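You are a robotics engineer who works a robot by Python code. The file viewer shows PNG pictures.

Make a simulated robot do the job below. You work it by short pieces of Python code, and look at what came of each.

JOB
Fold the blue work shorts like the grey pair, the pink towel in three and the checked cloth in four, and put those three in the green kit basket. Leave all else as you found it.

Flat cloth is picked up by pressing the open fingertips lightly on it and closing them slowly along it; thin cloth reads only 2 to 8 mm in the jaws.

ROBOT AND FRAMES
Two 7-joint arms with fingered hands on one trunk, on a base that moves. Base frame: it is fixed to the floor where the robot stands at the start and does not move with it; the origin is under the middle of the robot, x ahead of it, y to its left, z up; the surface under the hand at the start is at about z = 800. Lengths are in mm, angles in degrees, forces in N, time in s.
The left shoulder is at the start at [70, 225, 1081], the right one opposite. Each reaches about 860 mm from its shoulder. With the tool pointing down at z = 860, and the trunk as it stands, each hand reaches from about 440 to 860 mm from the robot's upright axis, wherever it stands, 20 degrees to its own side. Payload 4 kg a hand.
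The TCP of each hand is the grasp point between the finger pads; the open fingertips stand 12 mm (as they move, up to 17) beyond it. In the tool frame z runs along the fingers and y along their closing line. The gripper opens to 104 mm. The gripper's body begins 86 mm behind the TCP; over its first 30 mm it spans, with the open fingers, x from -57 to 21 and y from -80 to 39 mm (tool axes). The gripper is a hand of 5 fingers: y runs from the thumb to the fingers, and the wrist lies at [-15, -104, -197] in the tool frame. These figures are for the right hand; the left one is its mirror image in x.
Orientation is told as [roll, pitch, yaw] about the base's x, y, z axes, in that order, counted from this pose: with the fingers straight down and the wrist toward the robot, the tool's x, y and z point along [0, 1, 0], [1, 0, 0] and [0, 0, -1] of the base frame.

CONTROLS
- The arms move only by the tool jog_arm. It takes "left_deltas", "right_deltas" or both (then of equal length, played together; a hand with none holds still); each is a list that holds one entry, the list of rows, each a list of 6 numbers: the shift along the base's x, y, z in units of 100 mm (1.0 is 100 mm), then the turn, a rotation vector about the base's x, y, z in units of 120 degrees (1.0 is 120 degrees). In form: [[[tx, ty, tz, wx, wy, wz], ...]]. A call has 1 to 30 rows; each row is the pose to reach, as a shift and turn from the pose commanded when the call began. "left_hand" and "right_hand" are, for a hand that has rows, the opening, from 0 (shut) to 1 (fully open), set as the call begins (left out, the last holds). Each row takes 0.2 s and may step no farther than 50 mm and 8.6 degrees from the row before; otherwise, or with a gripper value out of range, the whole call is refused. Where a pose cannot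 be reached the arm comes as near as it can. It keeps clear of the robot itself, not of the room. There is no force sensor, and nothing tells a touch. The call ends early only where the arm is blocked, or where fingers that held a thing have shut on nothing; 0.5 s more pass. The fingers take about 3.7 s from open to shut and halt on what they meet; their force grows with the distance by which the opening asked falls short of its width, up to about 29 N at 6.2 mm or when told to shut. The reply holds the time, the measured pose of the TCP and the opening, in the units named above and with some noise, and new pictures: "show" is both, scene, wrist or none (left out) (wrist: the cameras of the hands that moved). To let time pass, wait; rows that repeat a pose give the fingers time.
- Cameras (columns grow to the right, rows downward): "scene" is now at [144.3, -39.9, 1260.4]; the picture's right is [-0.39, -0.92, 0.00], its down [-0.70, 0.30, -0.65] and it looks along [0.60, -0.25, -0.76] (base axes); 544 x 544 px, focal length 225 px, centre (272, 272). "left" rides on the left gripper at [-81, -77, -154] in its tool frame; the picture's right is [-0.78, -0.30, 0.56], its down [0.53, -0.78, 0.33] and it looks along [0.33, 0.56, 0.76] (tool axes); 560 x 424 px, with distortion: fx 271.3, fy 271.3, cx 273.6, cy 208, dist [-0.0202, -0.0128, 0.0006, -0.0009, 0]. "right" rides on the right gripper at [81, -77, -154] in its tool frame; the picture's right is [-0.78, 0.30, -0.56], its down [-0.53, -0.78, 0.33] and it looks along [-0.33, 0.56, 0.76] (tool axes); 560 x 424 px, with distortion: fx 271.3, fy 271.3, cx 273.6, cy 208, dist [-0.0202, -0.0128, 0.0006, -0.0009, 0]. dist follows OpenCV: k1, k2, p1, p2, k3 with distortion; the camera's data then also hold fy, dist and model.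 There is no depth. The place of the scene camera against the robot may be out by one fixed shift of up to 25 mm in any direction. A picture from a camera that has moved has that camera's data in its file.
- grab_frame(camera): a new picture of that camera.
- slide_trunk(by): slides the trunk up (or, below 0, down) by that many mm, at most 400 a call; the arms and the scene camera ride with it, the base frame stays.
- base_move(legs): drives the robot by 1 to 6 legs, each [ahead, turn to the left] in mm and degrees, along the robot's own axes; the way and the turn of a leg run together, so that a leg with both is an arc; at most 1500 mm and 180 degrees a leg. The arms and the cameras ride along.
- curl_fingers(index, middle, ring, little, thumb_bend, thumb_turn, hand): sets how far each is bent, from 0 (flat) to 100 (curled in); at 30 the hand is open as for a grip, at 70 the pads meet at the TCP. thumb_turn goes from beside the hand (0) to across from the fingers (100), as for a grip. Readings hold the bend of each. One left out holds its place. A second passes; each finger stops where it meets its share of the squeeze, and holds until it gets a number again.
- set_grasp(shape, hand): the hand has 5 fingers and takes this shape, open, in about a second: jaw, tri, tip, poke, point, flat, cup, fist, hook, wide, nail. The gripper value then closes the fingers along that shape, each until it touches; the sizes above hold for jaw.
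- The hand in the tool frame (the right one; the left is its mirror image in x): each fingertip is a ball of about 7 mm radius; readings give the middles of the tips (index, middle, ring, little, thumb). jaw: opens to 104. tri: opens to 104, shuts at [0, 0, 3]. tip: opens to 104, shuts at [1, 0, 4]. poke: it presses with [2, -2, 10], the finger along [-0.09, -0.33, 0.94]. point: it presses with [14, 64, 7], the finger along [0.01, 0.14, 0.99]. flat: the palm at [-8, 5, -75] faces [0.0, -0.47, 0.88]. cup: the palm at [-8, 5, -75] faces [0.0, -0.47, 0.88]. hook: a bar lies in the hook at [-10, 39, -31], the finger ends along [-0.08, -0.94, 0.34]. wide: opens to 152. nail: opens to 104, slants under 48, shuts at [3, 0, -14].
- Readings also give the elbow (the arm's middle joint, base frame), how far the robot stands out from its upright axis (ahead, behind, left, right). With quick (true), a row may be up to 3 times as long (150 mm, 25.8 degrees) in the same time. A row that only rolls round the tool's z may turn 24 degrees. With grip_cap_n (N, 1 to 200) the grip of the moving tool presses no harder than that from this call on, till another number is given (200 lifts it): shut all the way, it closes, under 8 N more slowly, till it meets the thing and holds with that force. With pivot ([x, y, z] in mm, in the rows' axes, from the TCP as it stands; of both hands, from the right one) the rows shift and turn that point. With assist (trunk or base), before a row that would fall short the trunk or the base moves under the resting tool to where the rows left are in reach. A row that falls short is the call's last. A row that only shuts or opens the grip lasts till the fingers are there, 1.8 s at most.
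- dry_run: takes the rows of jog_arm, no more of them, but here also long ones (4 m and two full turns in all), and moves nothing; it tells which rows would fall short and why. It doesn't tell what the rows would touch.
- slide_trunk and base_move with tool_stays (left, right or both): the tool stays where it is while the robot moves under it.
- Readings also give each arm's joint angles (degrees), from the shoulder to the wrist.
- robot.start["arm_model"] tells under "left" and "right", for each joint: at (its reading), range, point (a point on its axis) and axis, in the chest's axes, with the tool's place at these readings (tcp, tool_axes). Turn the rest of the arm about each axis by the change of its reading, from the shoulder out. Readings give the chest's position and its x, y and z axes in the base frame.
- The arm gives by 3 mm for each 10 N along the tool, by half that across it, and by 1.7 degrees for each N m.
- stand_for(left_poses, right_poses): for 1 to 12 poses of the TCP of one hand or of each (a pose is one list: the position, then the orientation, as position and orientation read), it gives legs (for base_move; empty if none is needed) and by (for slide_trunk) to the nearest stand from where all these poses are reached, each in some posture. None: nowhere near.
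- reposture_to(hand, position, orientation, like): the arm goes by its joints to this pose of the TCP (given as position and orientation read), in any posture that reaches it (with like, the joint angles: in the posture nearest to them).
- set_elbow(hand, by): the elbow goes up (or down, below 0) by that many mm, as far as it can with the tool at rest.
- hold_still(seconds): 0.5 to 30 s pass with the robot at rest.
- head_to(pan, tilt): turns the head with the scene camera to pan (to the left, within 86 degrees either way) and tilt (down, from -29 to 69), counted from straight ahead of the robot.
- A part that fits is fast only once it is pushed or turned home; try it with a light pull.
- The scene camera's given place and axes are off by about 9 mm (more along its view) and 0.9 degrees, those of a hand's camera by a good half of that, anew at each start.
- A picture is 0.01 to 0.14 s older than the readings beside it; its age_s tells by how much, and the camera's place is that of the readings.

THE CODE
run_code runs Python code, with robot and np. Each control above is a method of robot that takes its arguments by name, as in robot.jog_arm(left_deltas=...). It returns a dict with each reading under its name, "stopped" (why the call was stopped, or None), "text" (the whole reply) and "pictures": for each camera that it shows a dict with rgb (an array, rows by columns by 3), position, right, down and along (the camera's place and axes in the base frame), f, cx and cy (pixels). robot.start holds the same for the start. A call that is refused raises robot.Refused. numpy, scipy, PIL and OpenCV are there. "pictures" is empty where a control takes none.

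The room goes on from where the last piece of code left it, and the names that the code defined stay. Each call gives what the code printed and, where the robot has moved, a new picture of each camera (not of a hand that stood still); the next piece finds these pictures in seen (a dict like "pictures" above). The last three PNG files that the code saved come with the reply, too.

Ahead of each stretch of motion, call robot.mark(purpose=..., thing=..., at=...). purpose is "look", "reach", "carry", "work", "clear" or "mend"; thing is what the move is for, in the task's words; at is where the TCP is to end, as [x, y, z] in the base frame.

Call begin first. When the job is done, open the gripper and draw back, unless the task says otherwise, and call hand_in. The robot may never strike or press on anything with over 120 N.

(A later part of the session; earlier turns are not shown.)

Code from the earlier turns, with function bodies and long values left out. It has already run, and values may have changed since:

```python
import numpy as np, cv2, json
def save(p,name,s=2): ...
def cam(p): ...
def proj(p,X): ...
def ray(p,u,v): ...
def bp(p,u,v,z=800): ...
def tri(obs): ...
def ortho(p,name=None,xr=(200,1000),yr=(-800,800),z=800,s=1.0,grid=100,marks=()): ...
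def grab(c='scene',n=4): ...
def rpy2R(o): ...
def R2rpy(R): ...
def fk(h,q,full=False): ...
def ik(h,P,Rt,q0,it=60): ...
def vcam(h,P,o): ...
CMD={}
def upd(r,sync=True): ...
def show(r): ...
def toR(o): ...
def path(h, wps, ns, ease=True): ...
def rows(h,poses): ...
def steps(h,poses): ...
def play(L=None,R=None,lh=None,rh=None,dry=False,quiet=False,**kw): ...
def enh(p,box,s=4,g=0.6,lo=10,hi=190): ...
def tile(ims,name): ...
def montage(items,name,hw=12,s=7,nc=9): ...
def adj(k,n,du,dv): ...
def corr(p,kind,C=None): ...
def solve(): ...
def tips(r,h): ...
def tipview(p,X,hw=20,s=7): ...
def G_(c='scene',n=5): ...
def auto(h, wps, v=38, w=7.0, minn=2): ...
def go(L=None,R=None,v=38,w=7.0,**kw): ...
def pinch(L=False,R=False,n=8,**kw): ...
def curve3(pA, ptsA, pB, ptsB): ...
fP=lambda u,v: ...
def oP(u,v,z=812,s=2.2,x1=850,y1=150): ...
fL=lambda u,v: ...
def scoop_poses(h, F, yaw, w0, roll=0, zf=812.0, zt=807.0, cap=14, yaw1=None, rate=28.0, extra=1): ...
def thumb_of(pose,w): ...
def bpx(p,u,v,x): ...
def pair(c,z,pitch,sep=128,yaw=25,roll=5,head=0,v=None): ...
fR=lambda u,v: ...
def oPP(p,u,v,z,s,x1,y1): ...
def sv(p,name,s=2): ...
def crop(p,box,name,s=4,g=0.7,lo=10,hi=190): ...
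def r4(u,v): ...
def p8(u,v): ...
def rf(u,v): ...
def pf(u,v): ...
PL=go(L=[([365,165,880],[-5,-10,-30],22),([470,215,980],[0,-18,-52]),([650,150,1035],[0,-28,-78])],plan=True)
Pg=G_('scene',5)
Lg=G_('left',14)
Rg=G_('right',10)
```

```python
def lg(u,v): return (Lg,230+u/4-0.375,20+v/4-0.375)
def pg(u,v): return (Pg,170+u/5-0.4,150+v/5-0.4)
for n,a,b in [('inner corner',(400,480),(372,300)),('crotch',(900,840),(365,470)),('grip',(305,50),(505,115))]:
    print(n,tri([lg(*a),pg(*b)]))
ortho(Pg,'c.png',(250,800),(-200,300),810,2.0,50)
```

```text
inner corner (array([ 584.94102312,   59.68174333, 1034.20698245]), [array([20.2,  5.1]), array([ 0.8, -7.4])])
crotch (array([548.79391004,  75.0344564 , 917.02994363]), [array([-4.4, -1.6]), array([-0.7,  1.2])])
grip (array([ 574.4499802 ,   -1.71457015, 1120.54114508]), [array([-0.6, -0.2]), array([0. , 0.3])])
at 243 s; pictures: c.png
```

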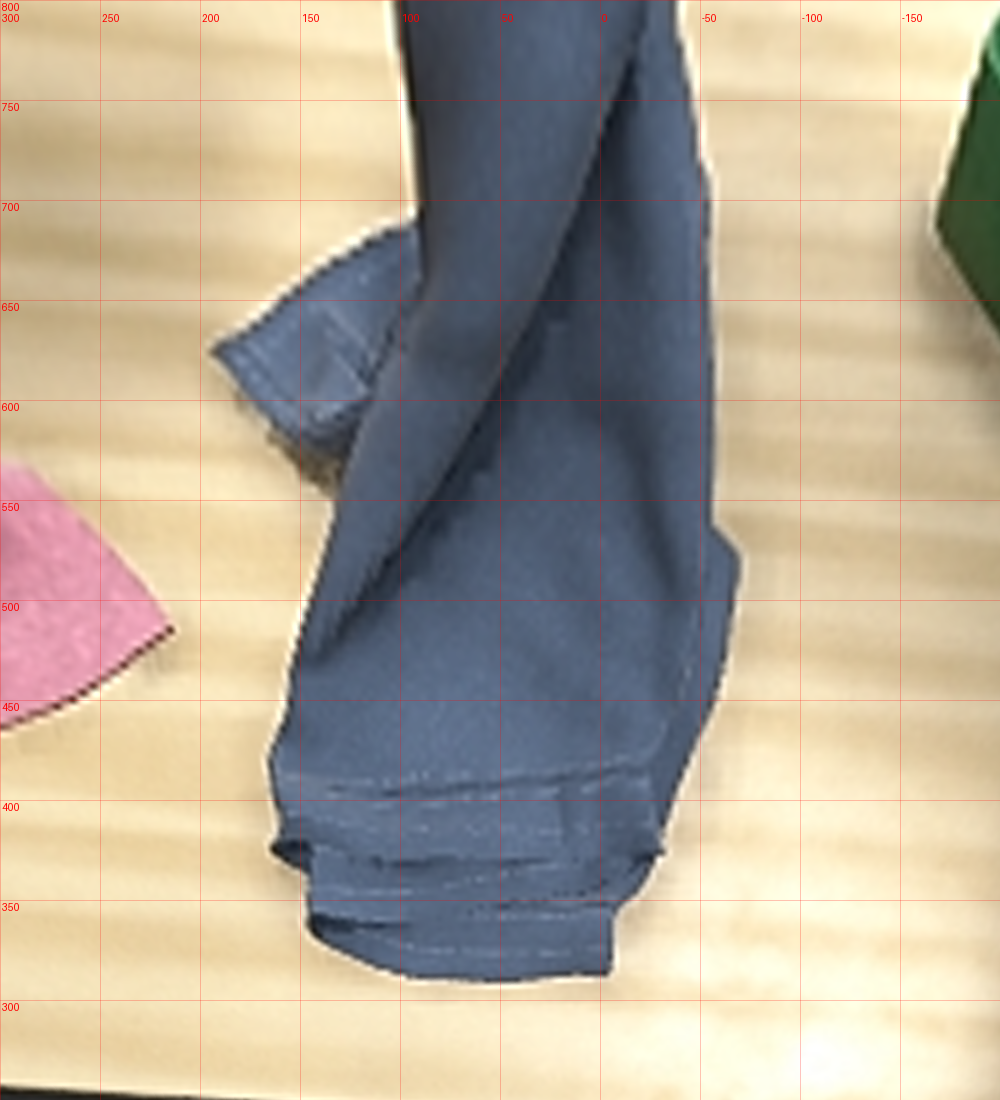

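```python
P=go(R=[([665,25,1010],[3,-15,80]),([712,55,900],[3,-15,65]),([718,62,838],[3,-15,60])],L=[([655,190,1000],[0,-22,-72]),([670,215,940],[0,-15,-65]),([680,215,905],[0,-12,-62])],v=30,plan=True)
r=play(L=P['left'],R=P['right'],dry=True)
if 'every row is in reach' in r['text']:
    robot.mark(purpose="work",thing="blue work shorts (lay the upper leg forward)",at=[718,62,838])
    r=play(L=P['left'],R=P['right'])
    Ph=G_('scene',5);Rh=G_('right',5);Lh=G_('left',6)
    crop(Lh,(200,0,560,300),'a.png',s=3,g=0.7,hi=170); crop(Rh,(0,60,360,400),'b.png',s=3,g=0.7,hi=170); ortho(Ph,'c.png',(250,800),(-200,300),810,2.0,50)
```

```text
L steps [19.6  2.7]
R steps [34.3  4.1]
right hand would fall short: row 9, 10 (row 9: joint 4 at its end (1 is at the shoulder); short by 23.0 mm and 2.0 degrees; the last pose is in reach with the trunk moved by -50.0 mm; with assist the robot looks for a place from which the rows are in reach)
left fingertips at the last pose, as now bent (base frame): [[695.0, 174.0, 910.0], [710.0, 182.0, 910.0], [723.0, 190.0, 914.0], [735.0, 201.0, 926.0], [660.0, 253.0, 893.0]]
right fingertips at the last pose, as now bent (base frame): [[715.0, 71.0, 835.0], [729.0, 57.0, 834.0], [741.0, 48.0, 836.0], [754.0, 39.0, 848.0], [714.0, 58.0, 834.0]]
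at 243 s; pictures: scene
```

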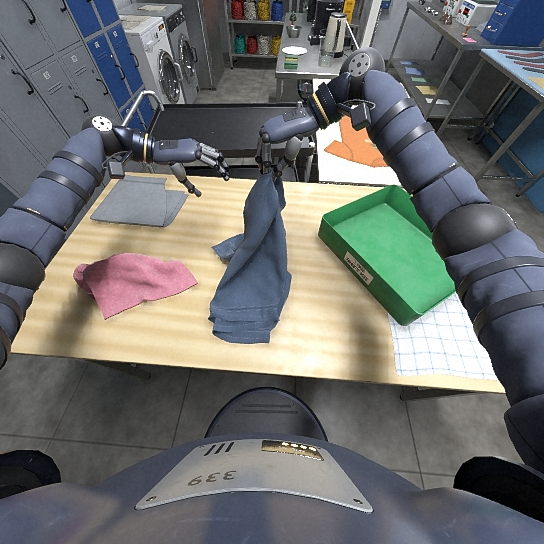

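```python
P=go(R=[([662,22,1010],[3,-17,72]),([703,45,900],[3,-20,50]),([708,50,838],[3,-20,42])],L=[([655,190,1000],[0,-22,-72]),([665,215,940],[0,-15,-65]),([670,215,905],[0,-12,-62])],v=30,plan=True)
r=play(L=P['left'],R=P['right'],dry=True)
if 'every row is in reach' in r['text']:
    robot.mark(purpose="work",thing="blue work shorts (lay the upper leg forward)",at=[708,50,838])
    r=play(L=P['left'],R=P['right'])
    Ph=G_('scene',5);Rh=G_('right',5);Lh=G_('left',6)
    crop(Lh,(200,0,560,300),'a.png',s=3,g=0.7,hi=170); crop(Rh,(0,60,360,400),'b.png',s=3,g=0.7,hi=170); ortho(Ph,'c.png',(250,800),(-200,300),810,2.0,50)
```

```text
L steps [19.1  2.7]
R steps [33.8  6.3]
every row is in reach
left fingertips at the last pose, as now bent (base frame): [[685.0, 174.0, 910.0], [700.0, 182.0, 910.0], [713.0, 190.0, 914.0], [725.0, 201.0, 926.0], [650.0, 253.0, 893.0]]
right fingertips at the last pose, as now bent (base frame): [[708.0, 59.0, 835.0], [717.0, 42.0, 834.0], [726.0, 30.0, 836.0], [735.0, 17.0, 848.0], [704.0, 48.0, 833.0]]
t 245.4 stopped None chest [-0.1, 0.1, 1231.1] base [-1.0, -0.5, -0.0]
  left [668.8, 215.0, 905.4] [0.0, -11.9, -62.0] w 73.4 q [57.4, 35.8, -53.0, 57.8, 100.5, -59.1, -60.3] elb [310.0, 405.0, 1092.0]
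  right [708.2, 49.9, 838.5] [3.1, -20.2, 42.0] w 0.0 q [53.8, 5.6, -59.6, 46.6, 67.6, -26.5, -20.9] elb [342.0, -240.0, 1044.0]
at 245 s; pictures: scene, right, left, a.png, b.png, c.png
```

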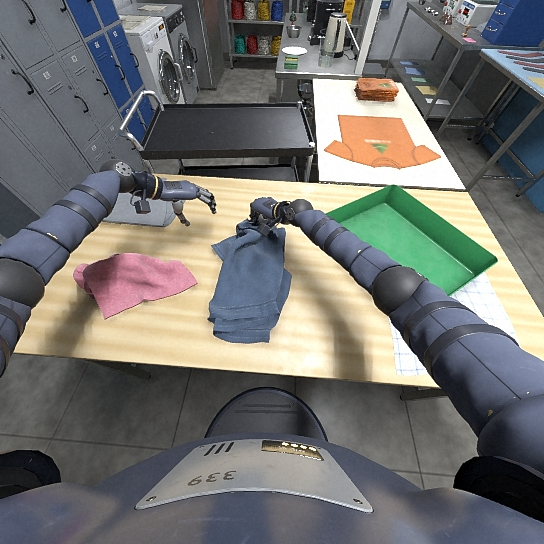

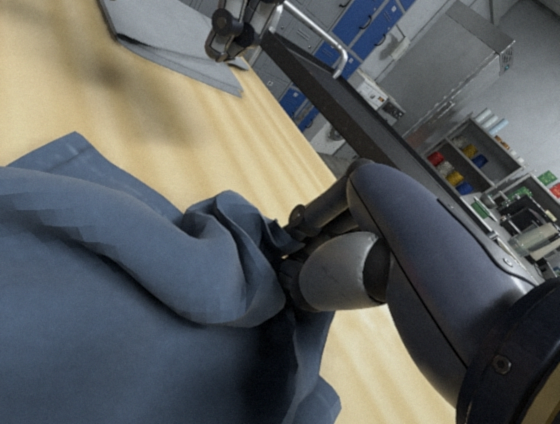

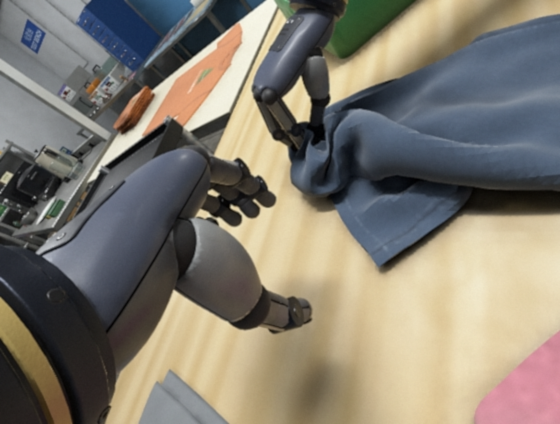

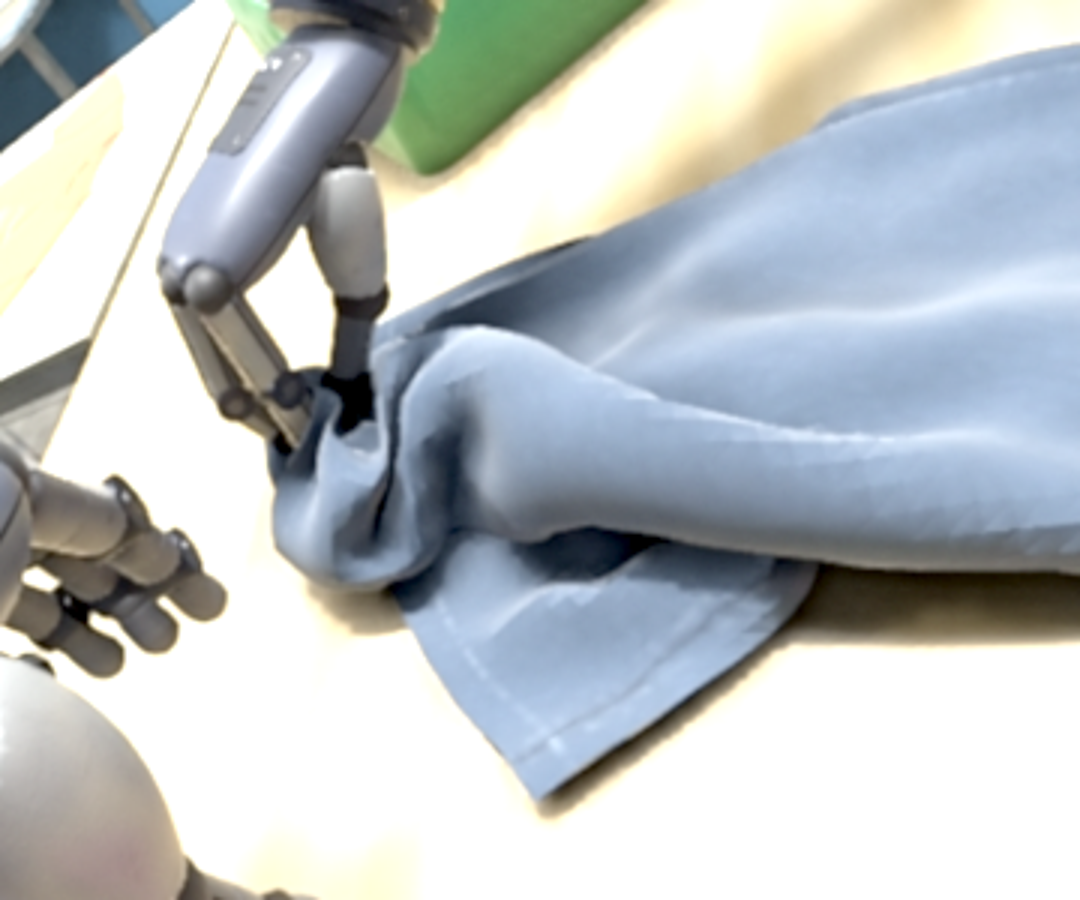

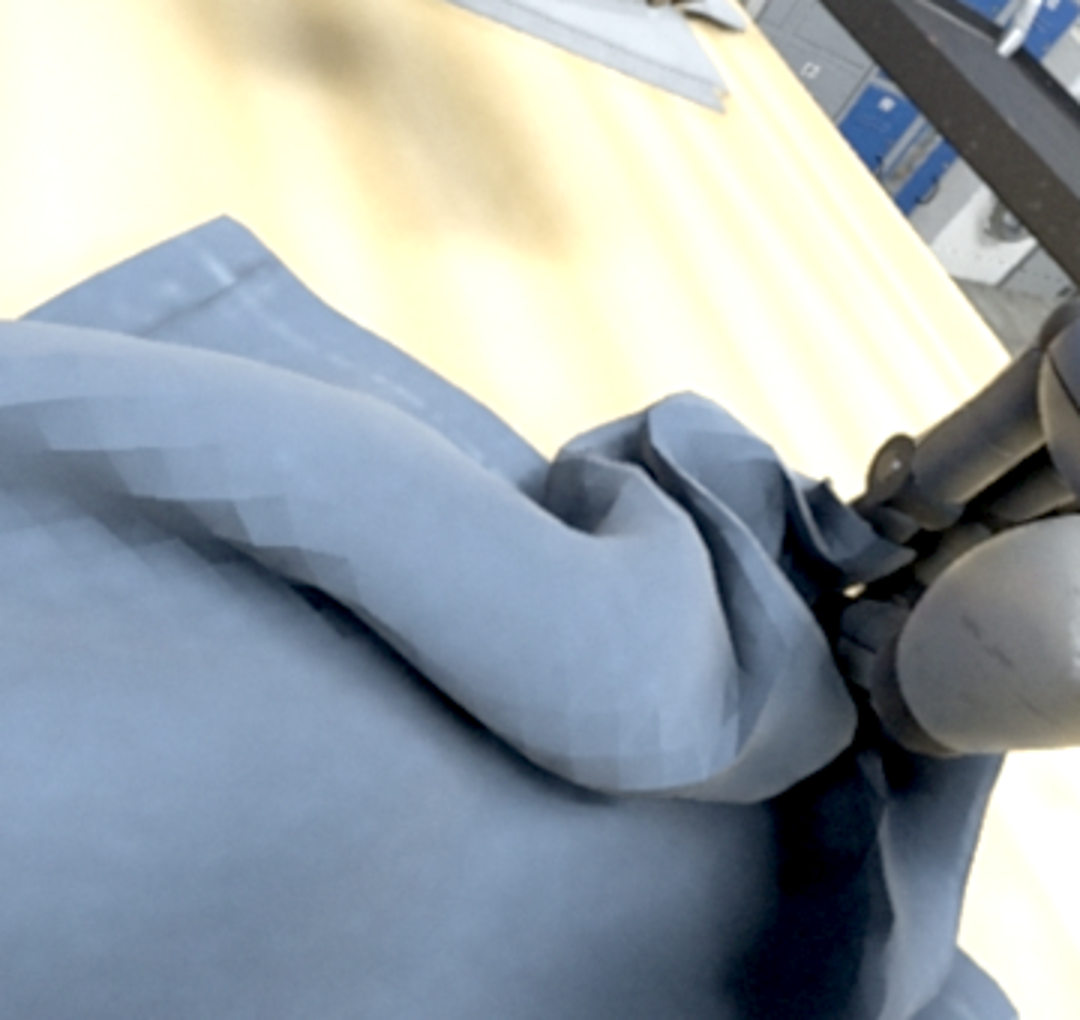

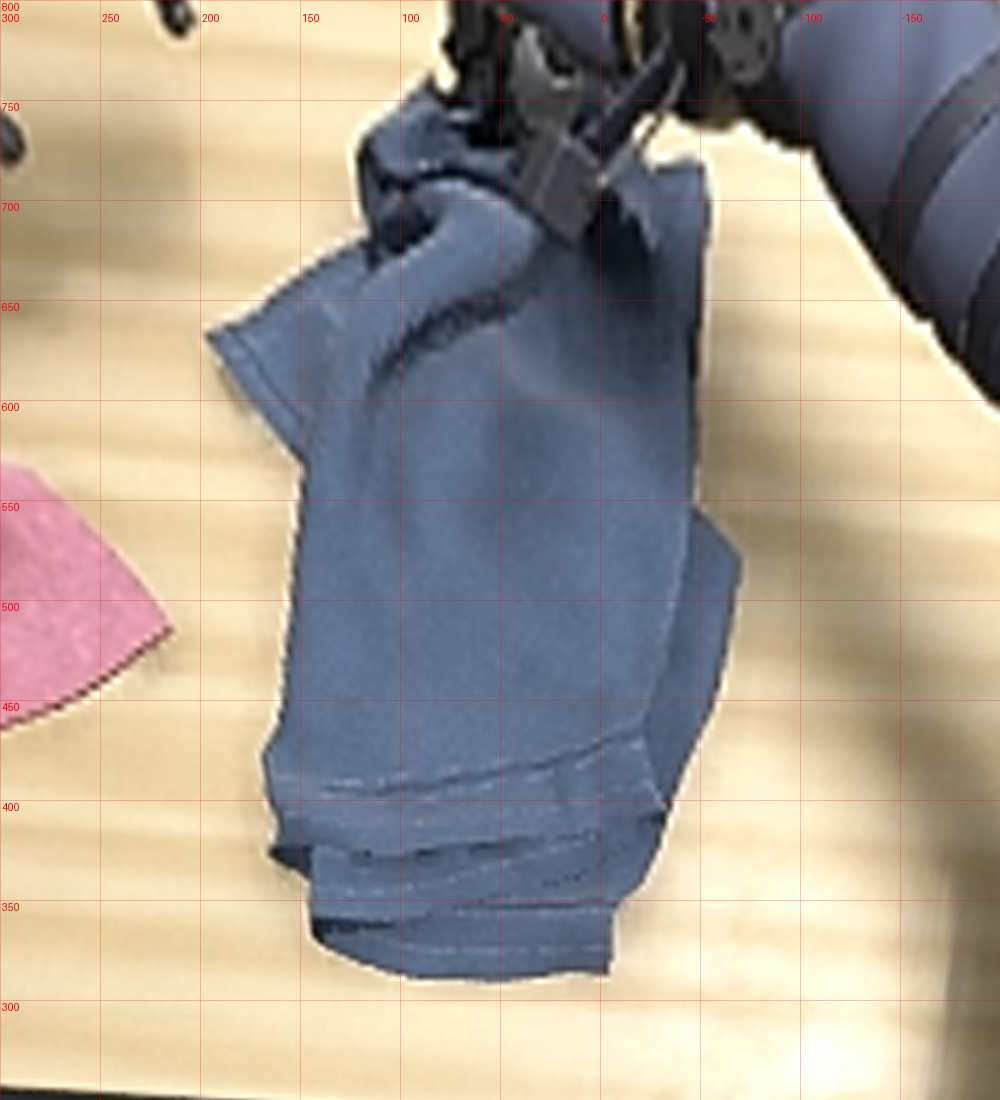

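```python
P=go(R=[([705,46,880],[3,-20,43],20),([660,-50,905],[3,-14,50])],plan=True)
robot.mark(purpose="reach",thing="blue work shorts (outer seam of the upper leg)",at=[660,-50,905])
r=play(R=[CMD['right']]*4+P['right'],rh=0.65)
Pi=G_('scene',6);Ri=G_('right',6);Li=G_('left',6)
crop(Li,(250,40,480,240),'a.png',s=5,g=0.7,hi=170); crop(Ri,(60,20,360,320),'b.png',s=3.5,g=0.7,hi=170); crop(Pi,(200,195,310,305),'c.png',s=9)
```

```text
t 248.7 stopped None chest [0.2, 0.1, 1230.4] base [-1.0, -0.5, -0.0]
  left [669.3, 215.1, 905.2] [0.1, -12.0, -62.0] w 73.4 q [57.4, 35.8, -53.0, 57.8, 100.5, -59.2, -60.4] elb [310.0, 405.0, 1092.0]
  right [659.8, -50.1, 904.6] [3.1, -14.1, 50.0] w 66.6 q [55.1, 25.9, -58.4, 72.5, 74.3, -44.4, -19.6] elb [325.0, -354.0, 1065.0]
at 249 s; pictures: scene, right, a.png, b.png, c.png
```

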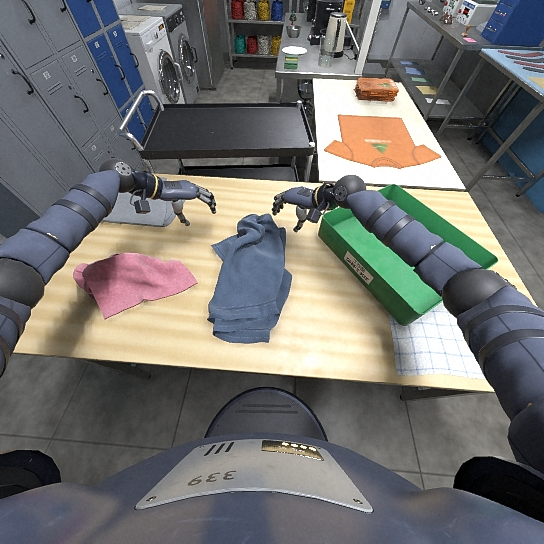

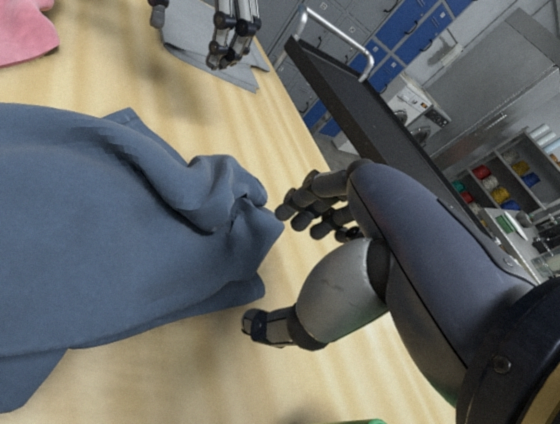

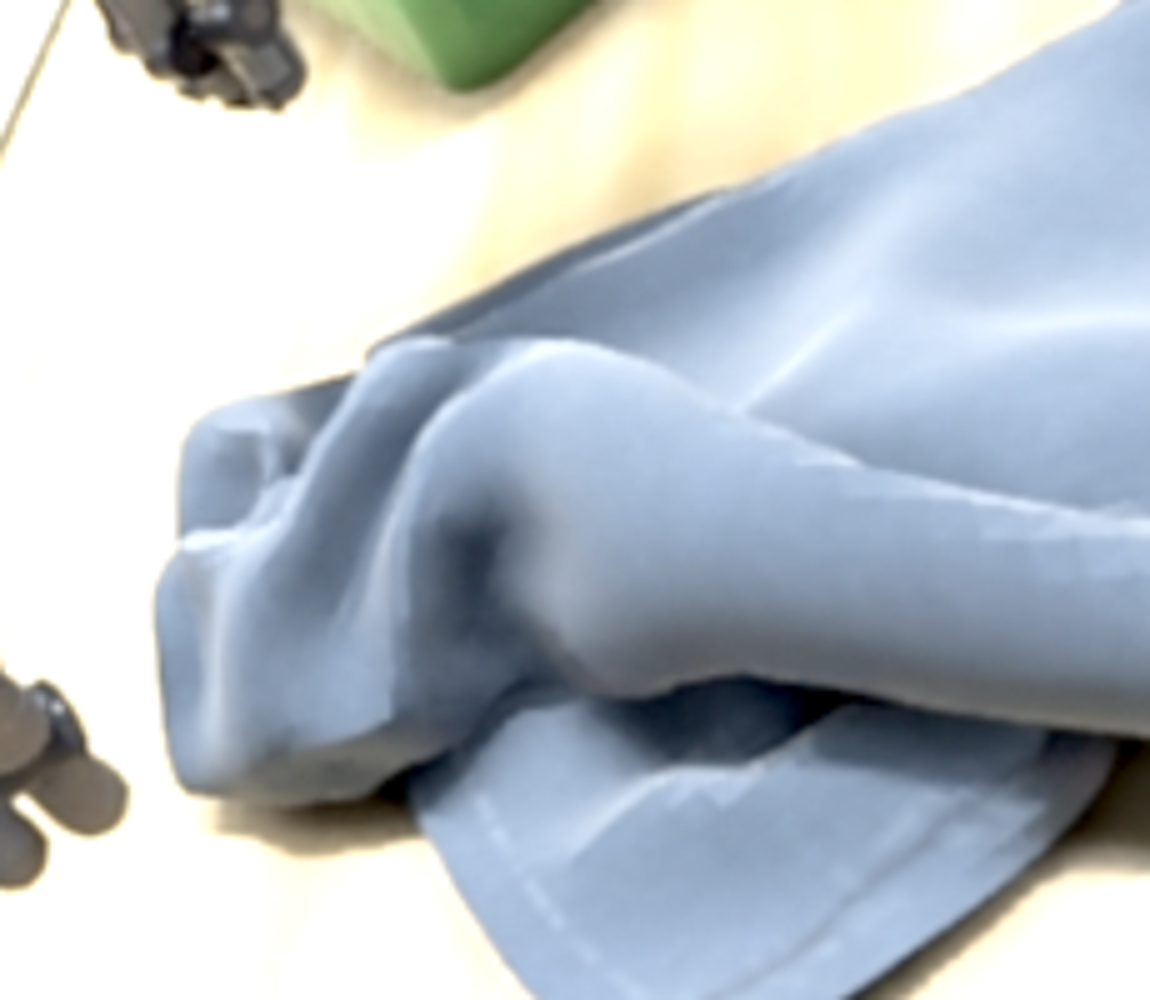

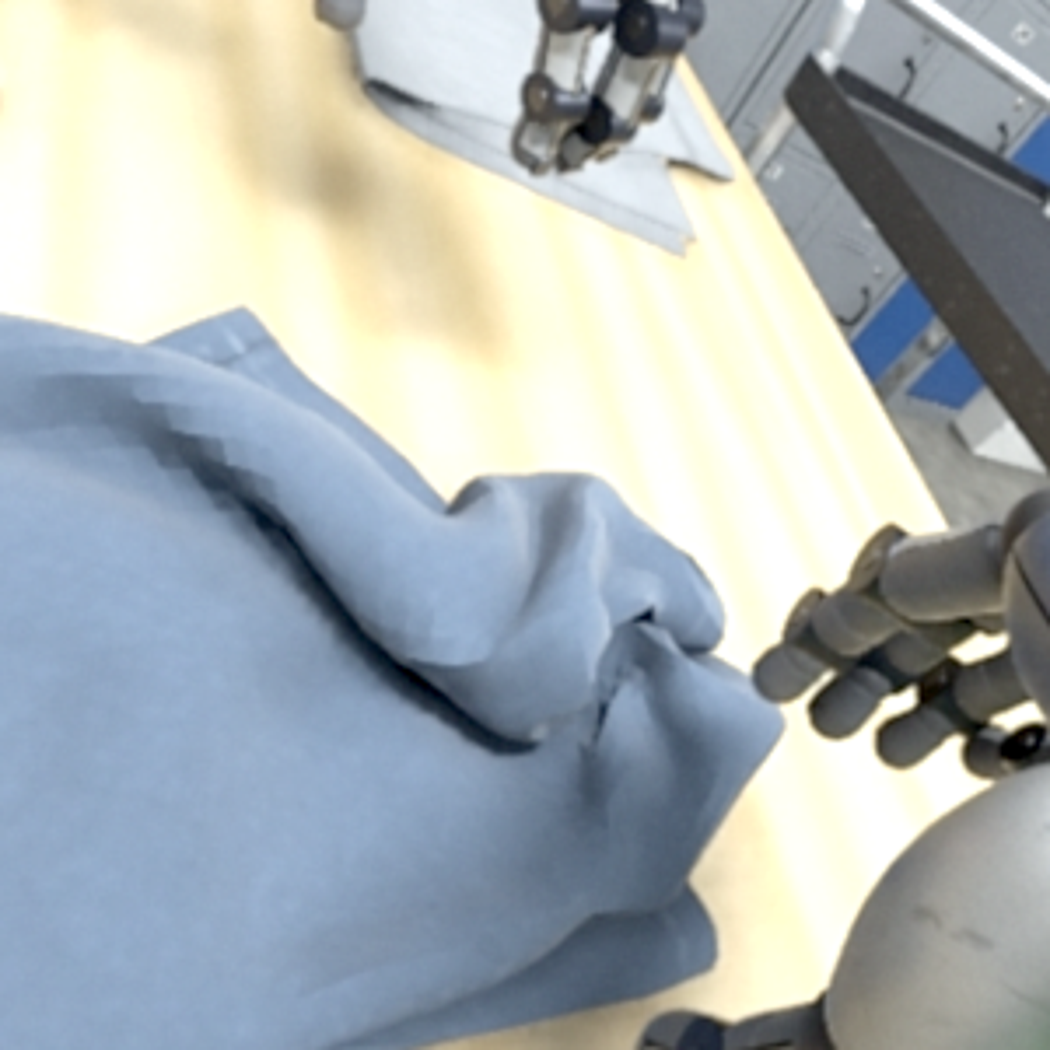

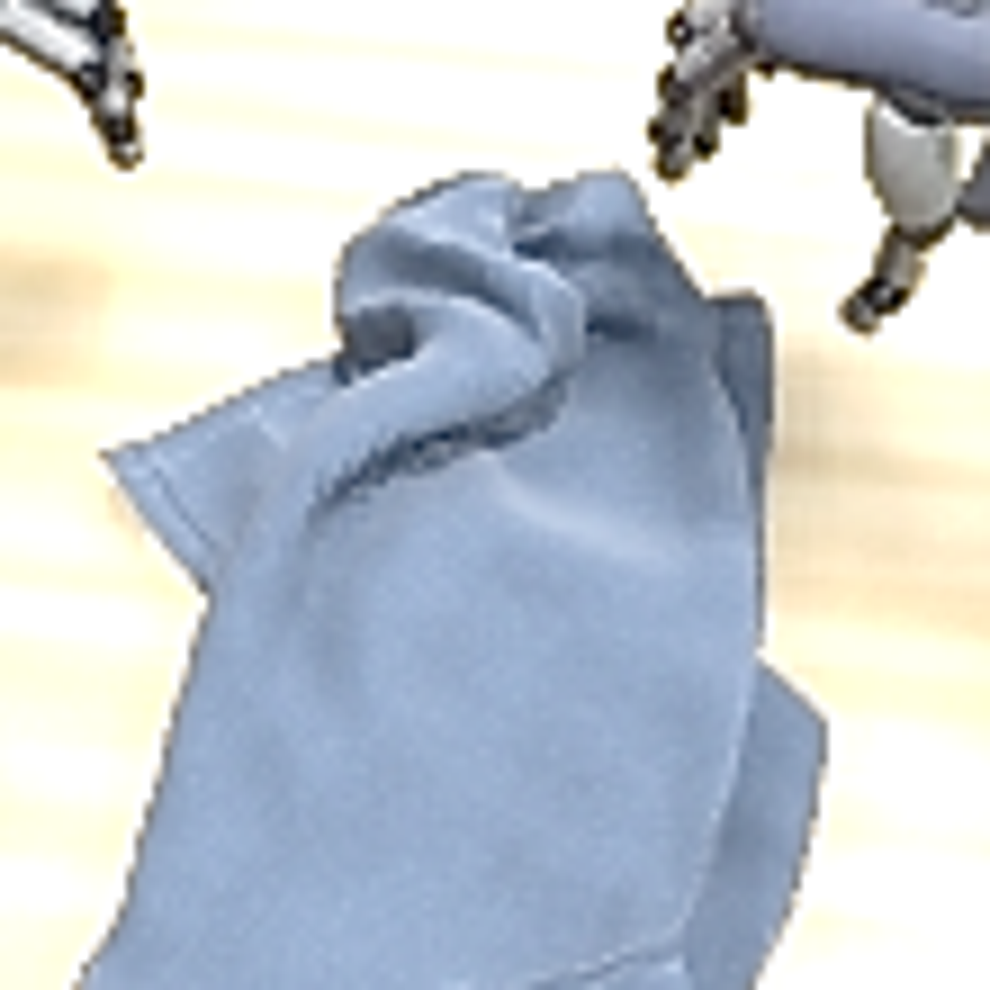

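```python
def li(u,v): return (Li,250+u/5-0.4,40+v/5-0.4)
def ri(u,v): return (Ri,60+u/3.5-0.36,20+v/3.5-0.36)
def pi_(u,v): return (Pi,200+u/9-0.44,195+v/9-0.44)
for n,l in [('outer kink',[ri(600,915),pi_(712,345)]),('outer edge 2',[ri(690,880),pi_(700,290)]),('bulge tip',[ri(782,725),pi_(620,178),li(205,420)]),('inner tip',[ri(720,640),pi_(505,178),li(175,550)]),('inner left',[ri(600,480),pi_(345,250),li(200,790)]),('inner left2',[ri(490,480),pi_(345,305),li(395,720)]),('ridge',[ri(470,660),pi_(540,350),li(550,345)]),('low outer corner',[ri(712,965),pi_(762,300)]),('low inner',[ri(245,310),pi_(105,455)])]:
    print(n,tri(l))
```

```text
outer kink (array([681.03010238, -33.48213262, 817.03977428]), [array([ 2.4, -3.5]), array([0.6, 1. ])])
outer edge 2 (array([726.77816673, -27.98350953, 800.89968307]), [array([ 1.4, -1.4]), array([0.2, 0.6])])
bulge tip (array([744.02165177,   2.44929373, 846.65453997]), [array([-1.5, -1.7]), array([ 0.8, -0. ]), array([-0.6,  0.5])])
inner tip (array([748.07845552,  44.27193895, 839.09575736]), [array([ 0.6, -4.7]), array([1.8, 0.5]), array([0.5, 2. ])])
inner left (array([729.90412198, 113.62038876, 827.19796814]), [array([-1.9,  1.5]), array([-0.2, -1.7]), array([2.5, 0.3])])
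inner left2 (array([682.94829165, 106.9525076 , 832.74777669]), [array([-0.7, -0.8]), array([0.2, 1. ]), array([-3.4, -0.6])])
ridge (array([644.46646754,  29.58836296, 851.51893805]), [array([-0.3, -3. ]), array([0.7, 1.3]), array([-3.2,  0.1])])
low outer corner (array([728.38189605, -53.94316778, 793.72079883]), [array([ 1.5, -2. ]), array([0.4, 0.7])])
low inner (array([631.12016748, 194.6278019 , 809.58623093]), [array([ 0.2, -0.1]), array([0. , 0.1])])
at 249 s; pictures: none, as the robot has not moved
```

```python
P=go(L=[([695,125,885],[-10,-3,-30]),([706,99,868],[-12,-1,-20])],R=[([700,-20,888],[10,-4,28]),([716,-6,868],[12,-1,20])],plan=True)
Pd2=P['left']+[(np.array([706,99,825.]),rpy2R([-12,0,-20]))]; Rd2=P['right']+[(np.array([716,-6,825.]),rpy2R([12,0,20]))]
r=play(L=Pd2,R=Rd2,dry=True)
```

```text
L steps [43.   7.5]
R steps [43.   5.5]
every row is in reach
left fingertips at the last pose, as now bent (base frame): [[744.0, 78.0, 823.0], [750.0, 93.0, 819.0], [756.0, 109.0, 820.0], [760.0, 126.0, 828.0], [664.0, 114.0, 822.0]]
right fingertips at the last pose, as now bent (base frame): [[751.0, 14.0, 822.0], [758.0, -1.0, 819.0], [764.0, -18.0, 819.0], [771.0, -32.0, 828.0], [676.0, -20.0, 822.0]]
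at 249 s; pictures: scene
```

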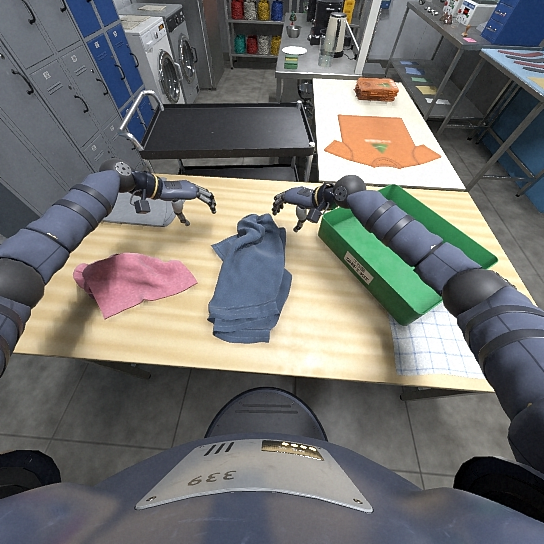

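```python
robot.mark(purpose="reach",thing="blue work shorts (both sides of the upper hem)",at=[711,46,825])
P=go(L=[([695,125,888],[-10,-3,-30]),([706,99,868],[-12,-1,-20]),([706,99,825],[-12,0,-20],16)],R=[([700,-20,890],[10,-4,28]),([716,-6,868],[12,-1,20]),([716,-6,825],[12,0,20],16)],plan=True)
r=play(L=P['left'],R=P['right'],lh=0.86,rh=0.84)
Rj=G_('right',4);Lj=G_('left',4)
crop(Lj,(200,100,460,380),'a.png',s=4,g=0.7,hi=170); crop(Rj,(120,100,380,380),'b.png',s=4,g=0.7,hi=170)
```

```text
t 251.2 stopped None chest [0.3, -0.2, 1231.8] base [-1.0, -0.5, -0.0]
  left [705.2, 98.6, 825.2] [-11.9, -0.1, -20.1] w 89.6 q [59.8, 18.7, -67.6, 49.7, 68.0, -41.9, 8.1] elb [349.0, 313.0, 1078.0]
  right [716.1, -5.9, 824.9] [11.9, 0.0, 20.0] w 86.8 q [60.3, 3.0, -60.2, 36.2, 57.3, -42.7, 9.2] elb [362.0, -225.0, 1077.0]
at 251 s; pictures: scene, right, left, a.png, b.png
```

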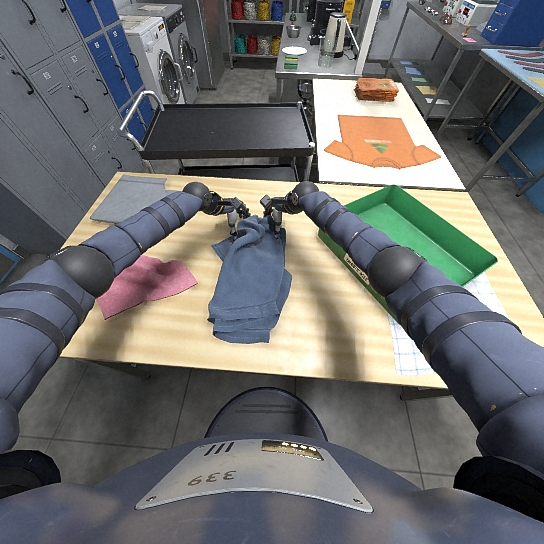

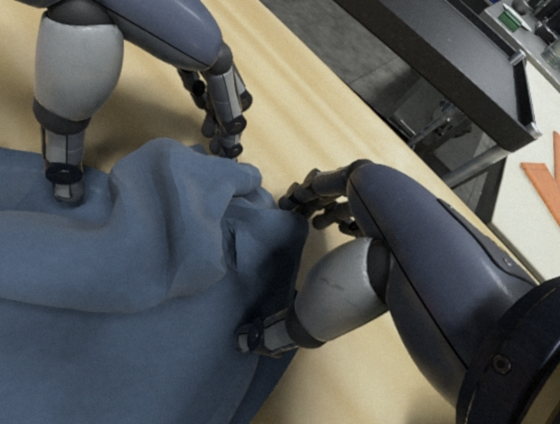

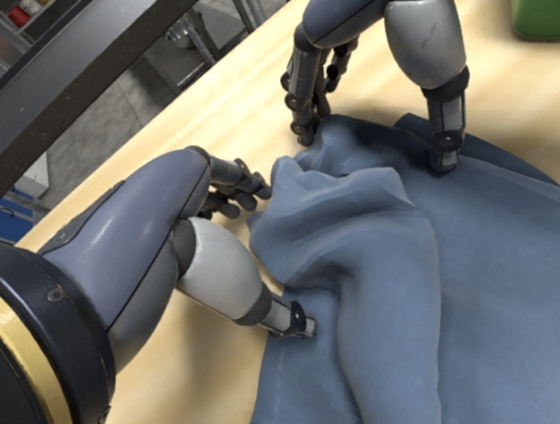

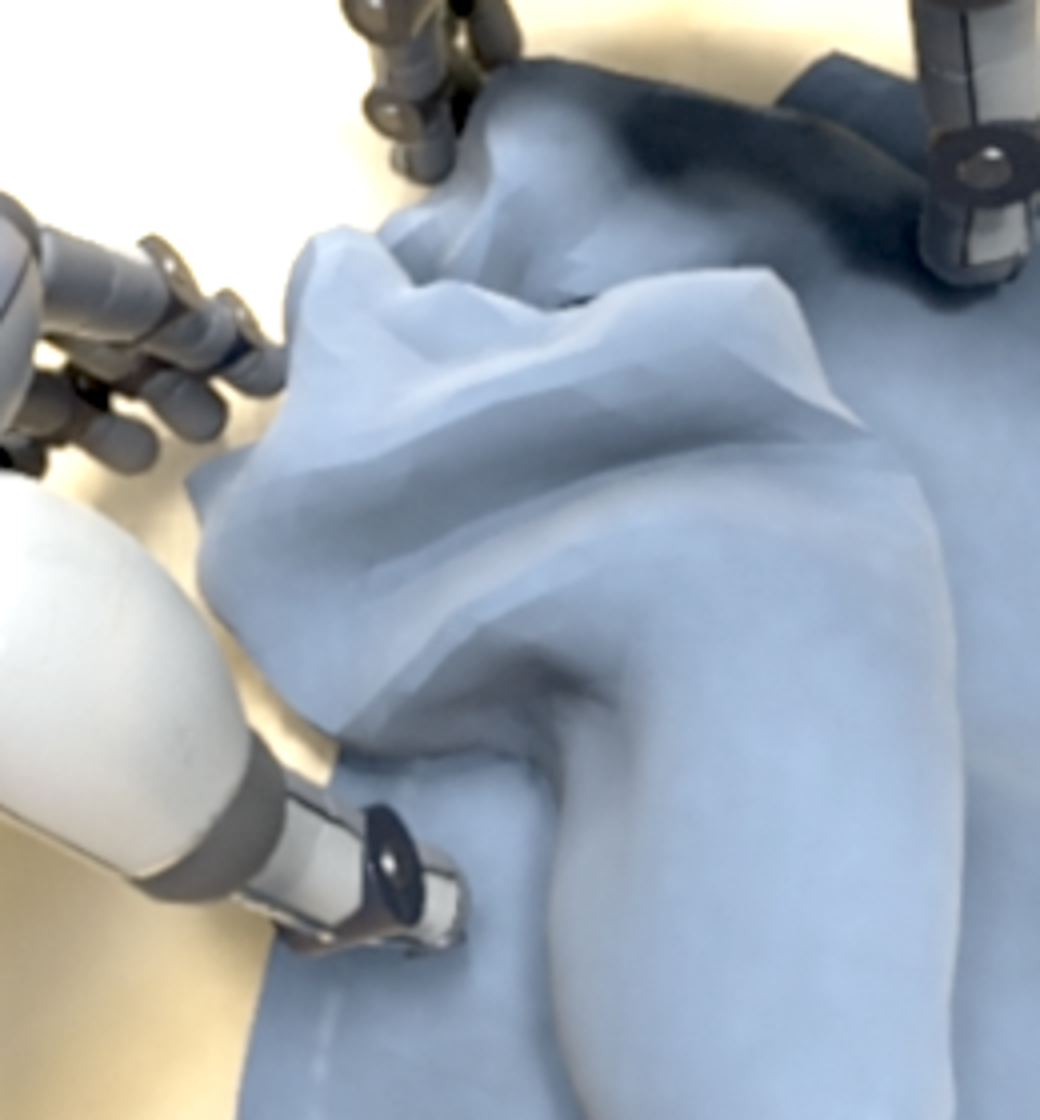

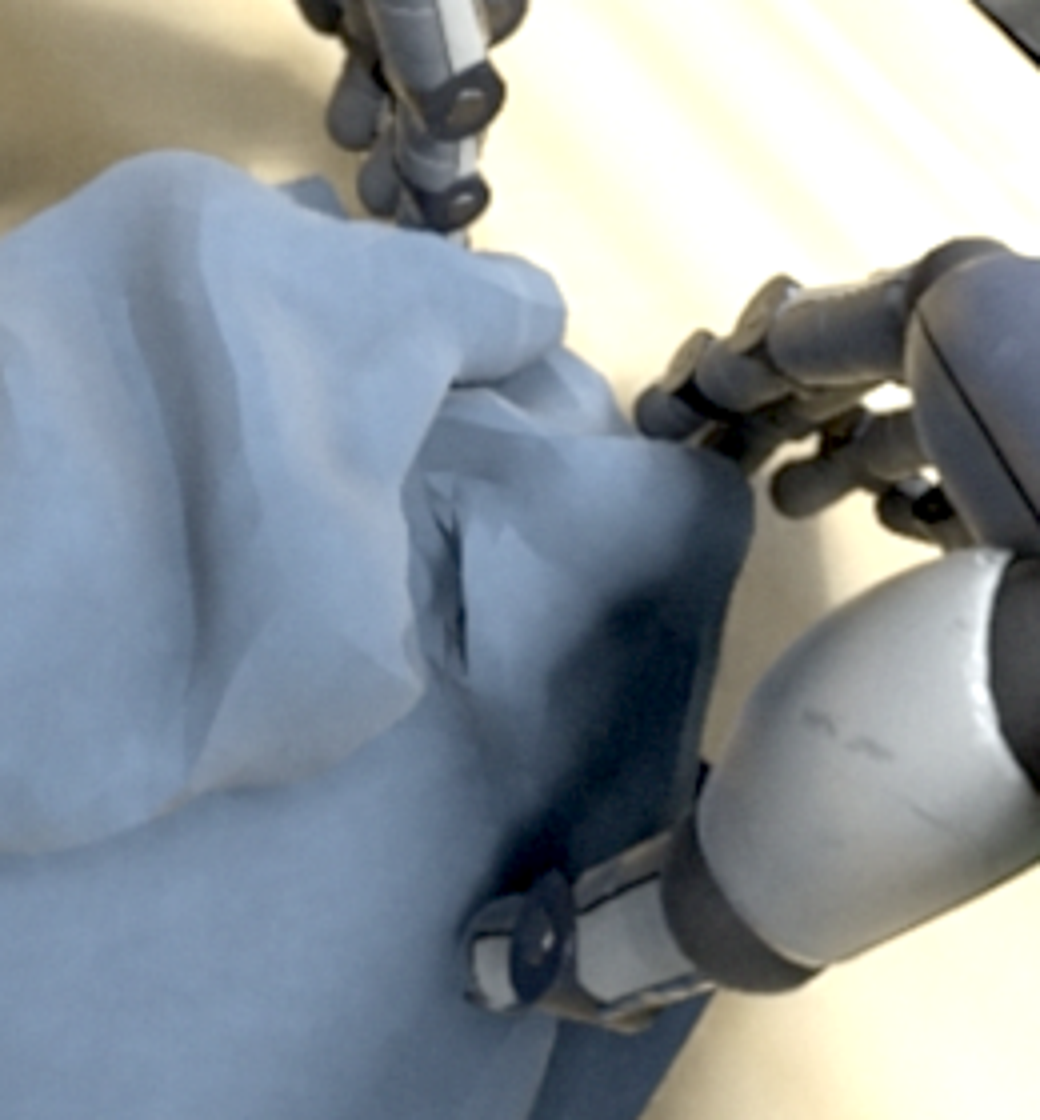

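```python
robot.mark(purpose="work",thing="blue work shorts (pull the tangled hem apart)",at=[700,46,890])
Rp=[(np.array([716,-6,822.]),rpy2R([12,0,20]))]*15
r=play(L=[CMD['left']]*15,R=Rp,lh=0.0,rh=0.0)
print(r['left_fingertips'],r['right_fingertips'])
Rj=G_('right',4);Lj=G_('left',4)
crop(Lj,(200,100,460,380),'a.png',s=4,g=0.7,hi=170); crop(Rj,(120,100,380,380),'b.png',s=4,g=0.7,hi=170)
```

```text
t 254.6 stopped None chest [0.2, 0.0, 1231.8] base [-1.0, -0.5, -0.0]
  left [705.0, 99.1, 825.1] [-11.9, -0.1, -20.1] w 0.0 q [59.8, 18.7, -67.7, 49.7, 67.9, -41.9, 8.1] elb [349.0, 313.0, 1078.0]
  right [716.3, -6.2, 821.9] [11.9, 0.0, 20.0] w 0.0 q [60.2, 2.6, -60.1, 35.2, 57.5, -42.3, 8.6] elb [362.0, -223.0, 1076.0]
[[-5.9, 1.2, 4.1], [10.5, 2.4, 4.9], [28.3, -0.2, 0.6], [42.9, 43.2, -11.7], [-1.0, -15.0, 4.0]] [[10.3, 2.7, 3.8], [-11.7, 4.5, 5.4], [-28.1, -0.3, 0.4], [-43.2, 1.5, -12.3], [-0.4, -10.7, 4.7]]
at 255 s; pictures: scene, right, left, a.png, b.png
```

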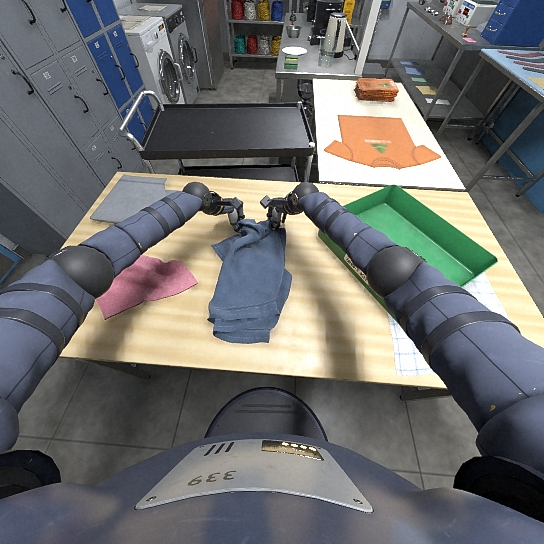

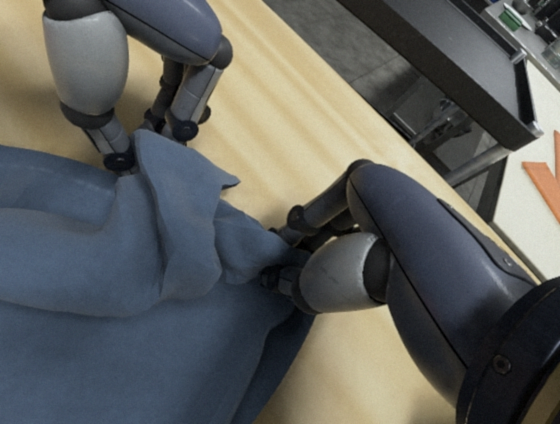

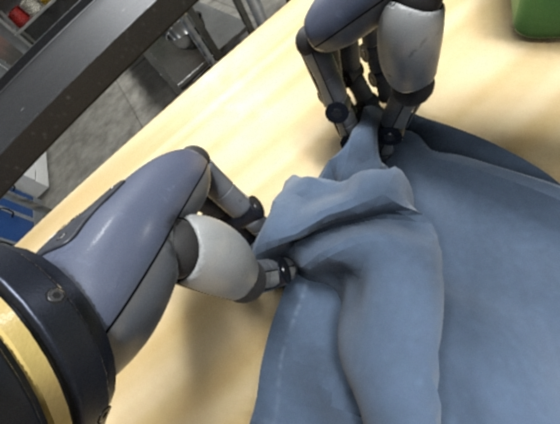

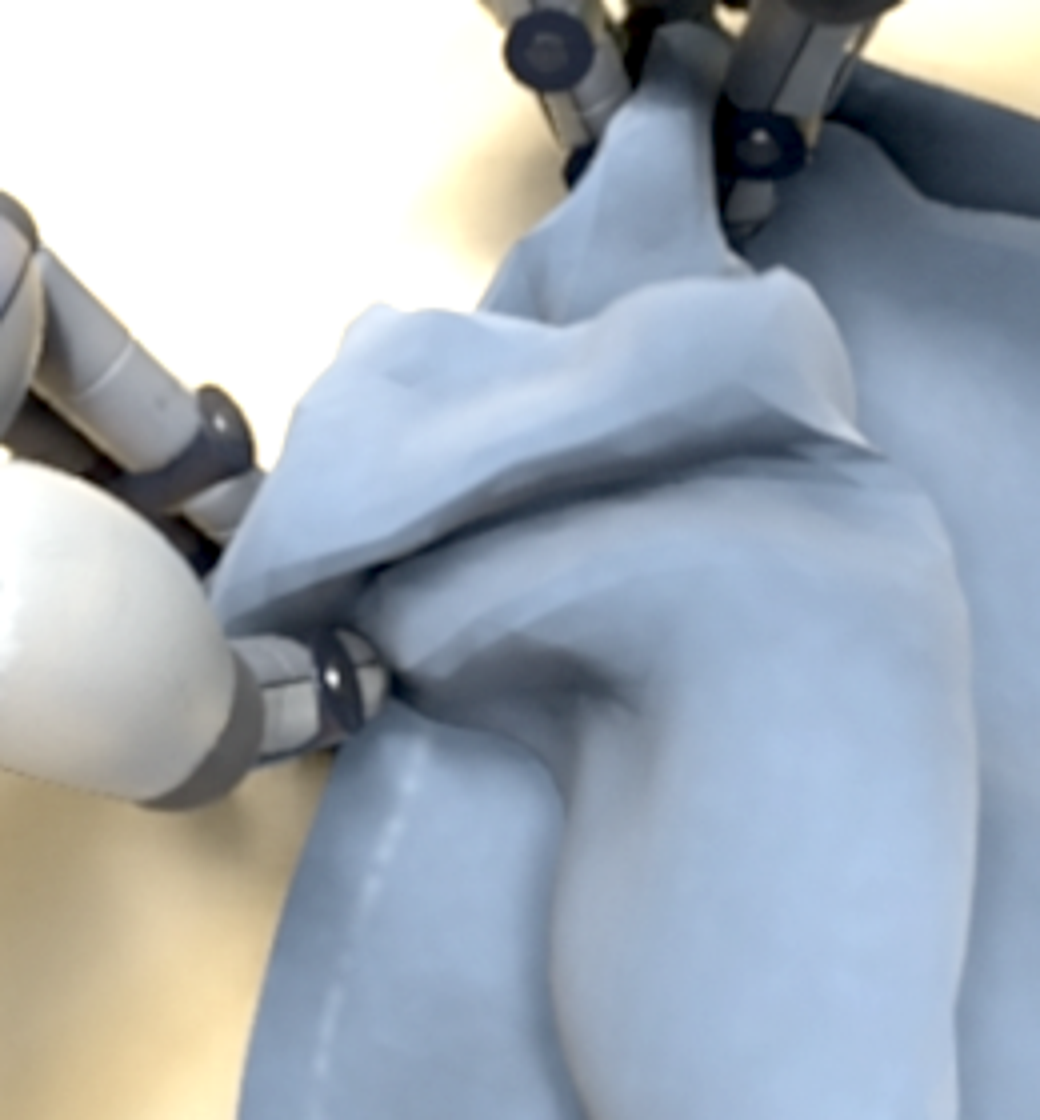

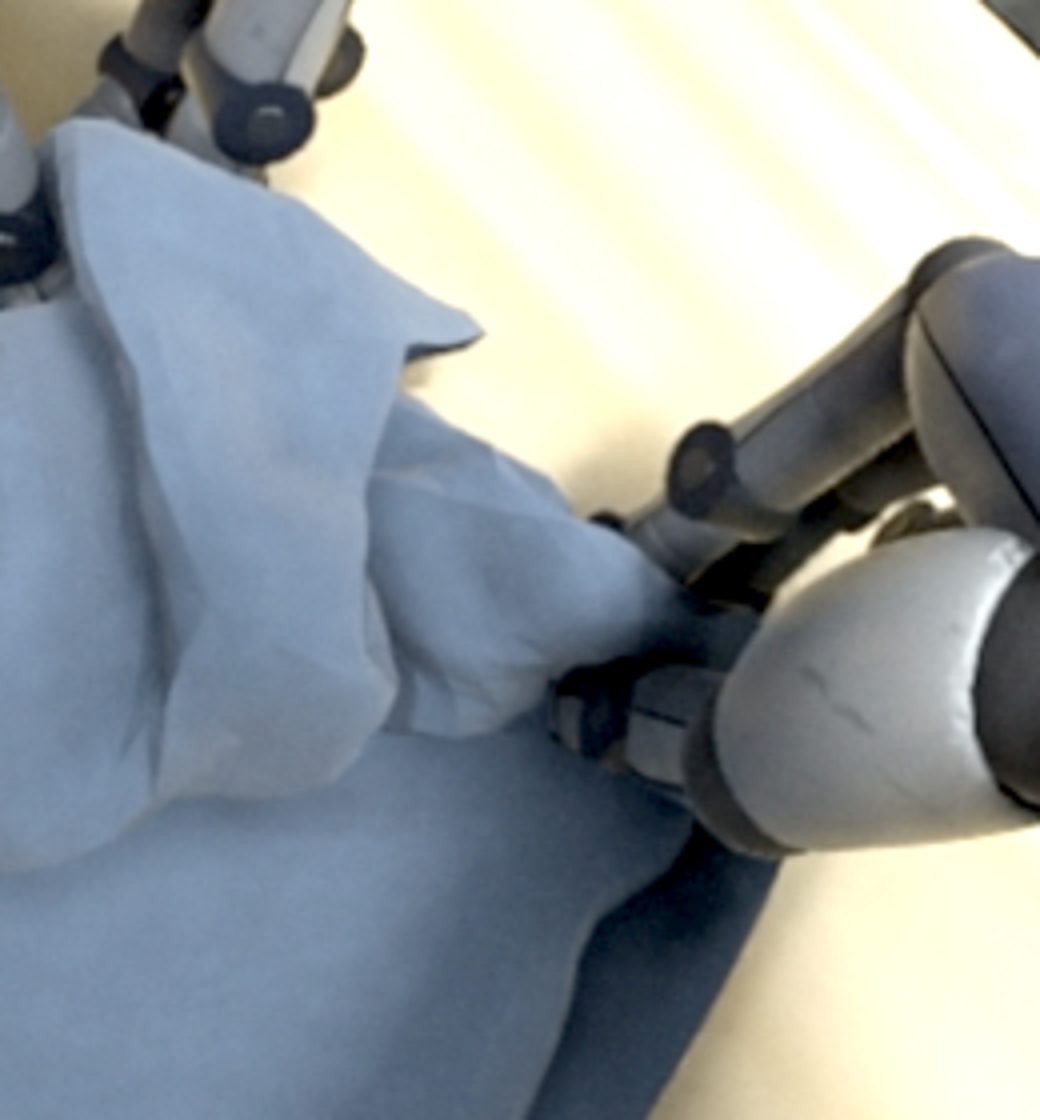

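```python
r=go(L=[([695,105,870],[-10,-3,-22]),([675,145,905],[-5,-8,-28],14)],R=[([703,-10,870],[10,-3,22]),([685,-45,905],[5,-8,28],14)],v=22)
print(r['left_fingertips'],r['right_fingertips'])
Rk=G_('right',5);Lk=G_('left',5);Pk=G_('scene',5)
crop(Lk,(200,0,560,380),'a.png',s=3,g=0.7,hi=170); crop(Rk,(0,0,380,380),'b.png',s=3,g=0.7,hi=170); crop(Pk,(190,175,320,355),'c.png',s=6)
```

```text
t 256.9 stopped None chest [0.2, 0.4, 1230.7] base [-1.0, -0.5, -0.0]
  left [673.9, 145.0, 905.3] [-5.1, -8.0, -28.1] w 0.0 q [60.9, 36.4, -68.4, 77.4, 63.5, -42.9, 11.7] elb [315.0, 406.0, 1103.0]
  right [684.4, -44.6, 904.6] [5.1, -7.7, 27.9] w 0.0 q [59.0, 21.6, -63.1, 71.5, 50.4, -48.8, 18.5] elb [343.1, -330.0, 1077.0]
[[-7.2, 2.8, 4.3], [12.2, 1.7, 4.7], [26.8, -1.0, 1.4], [43.4, 39.4, -12.3], [-1.1, -12.4, 3.4]] [[7.0, 2.8, 4.8], [-14.0, 4.9, 5.3], [-28.1, -0.3, 0.4], [-43.2, 1.5, -12.3], [-2.5, -10.3, 3.9]]
at 257 s; pictures: scene, right, left, a.png, b.png, c.png
```

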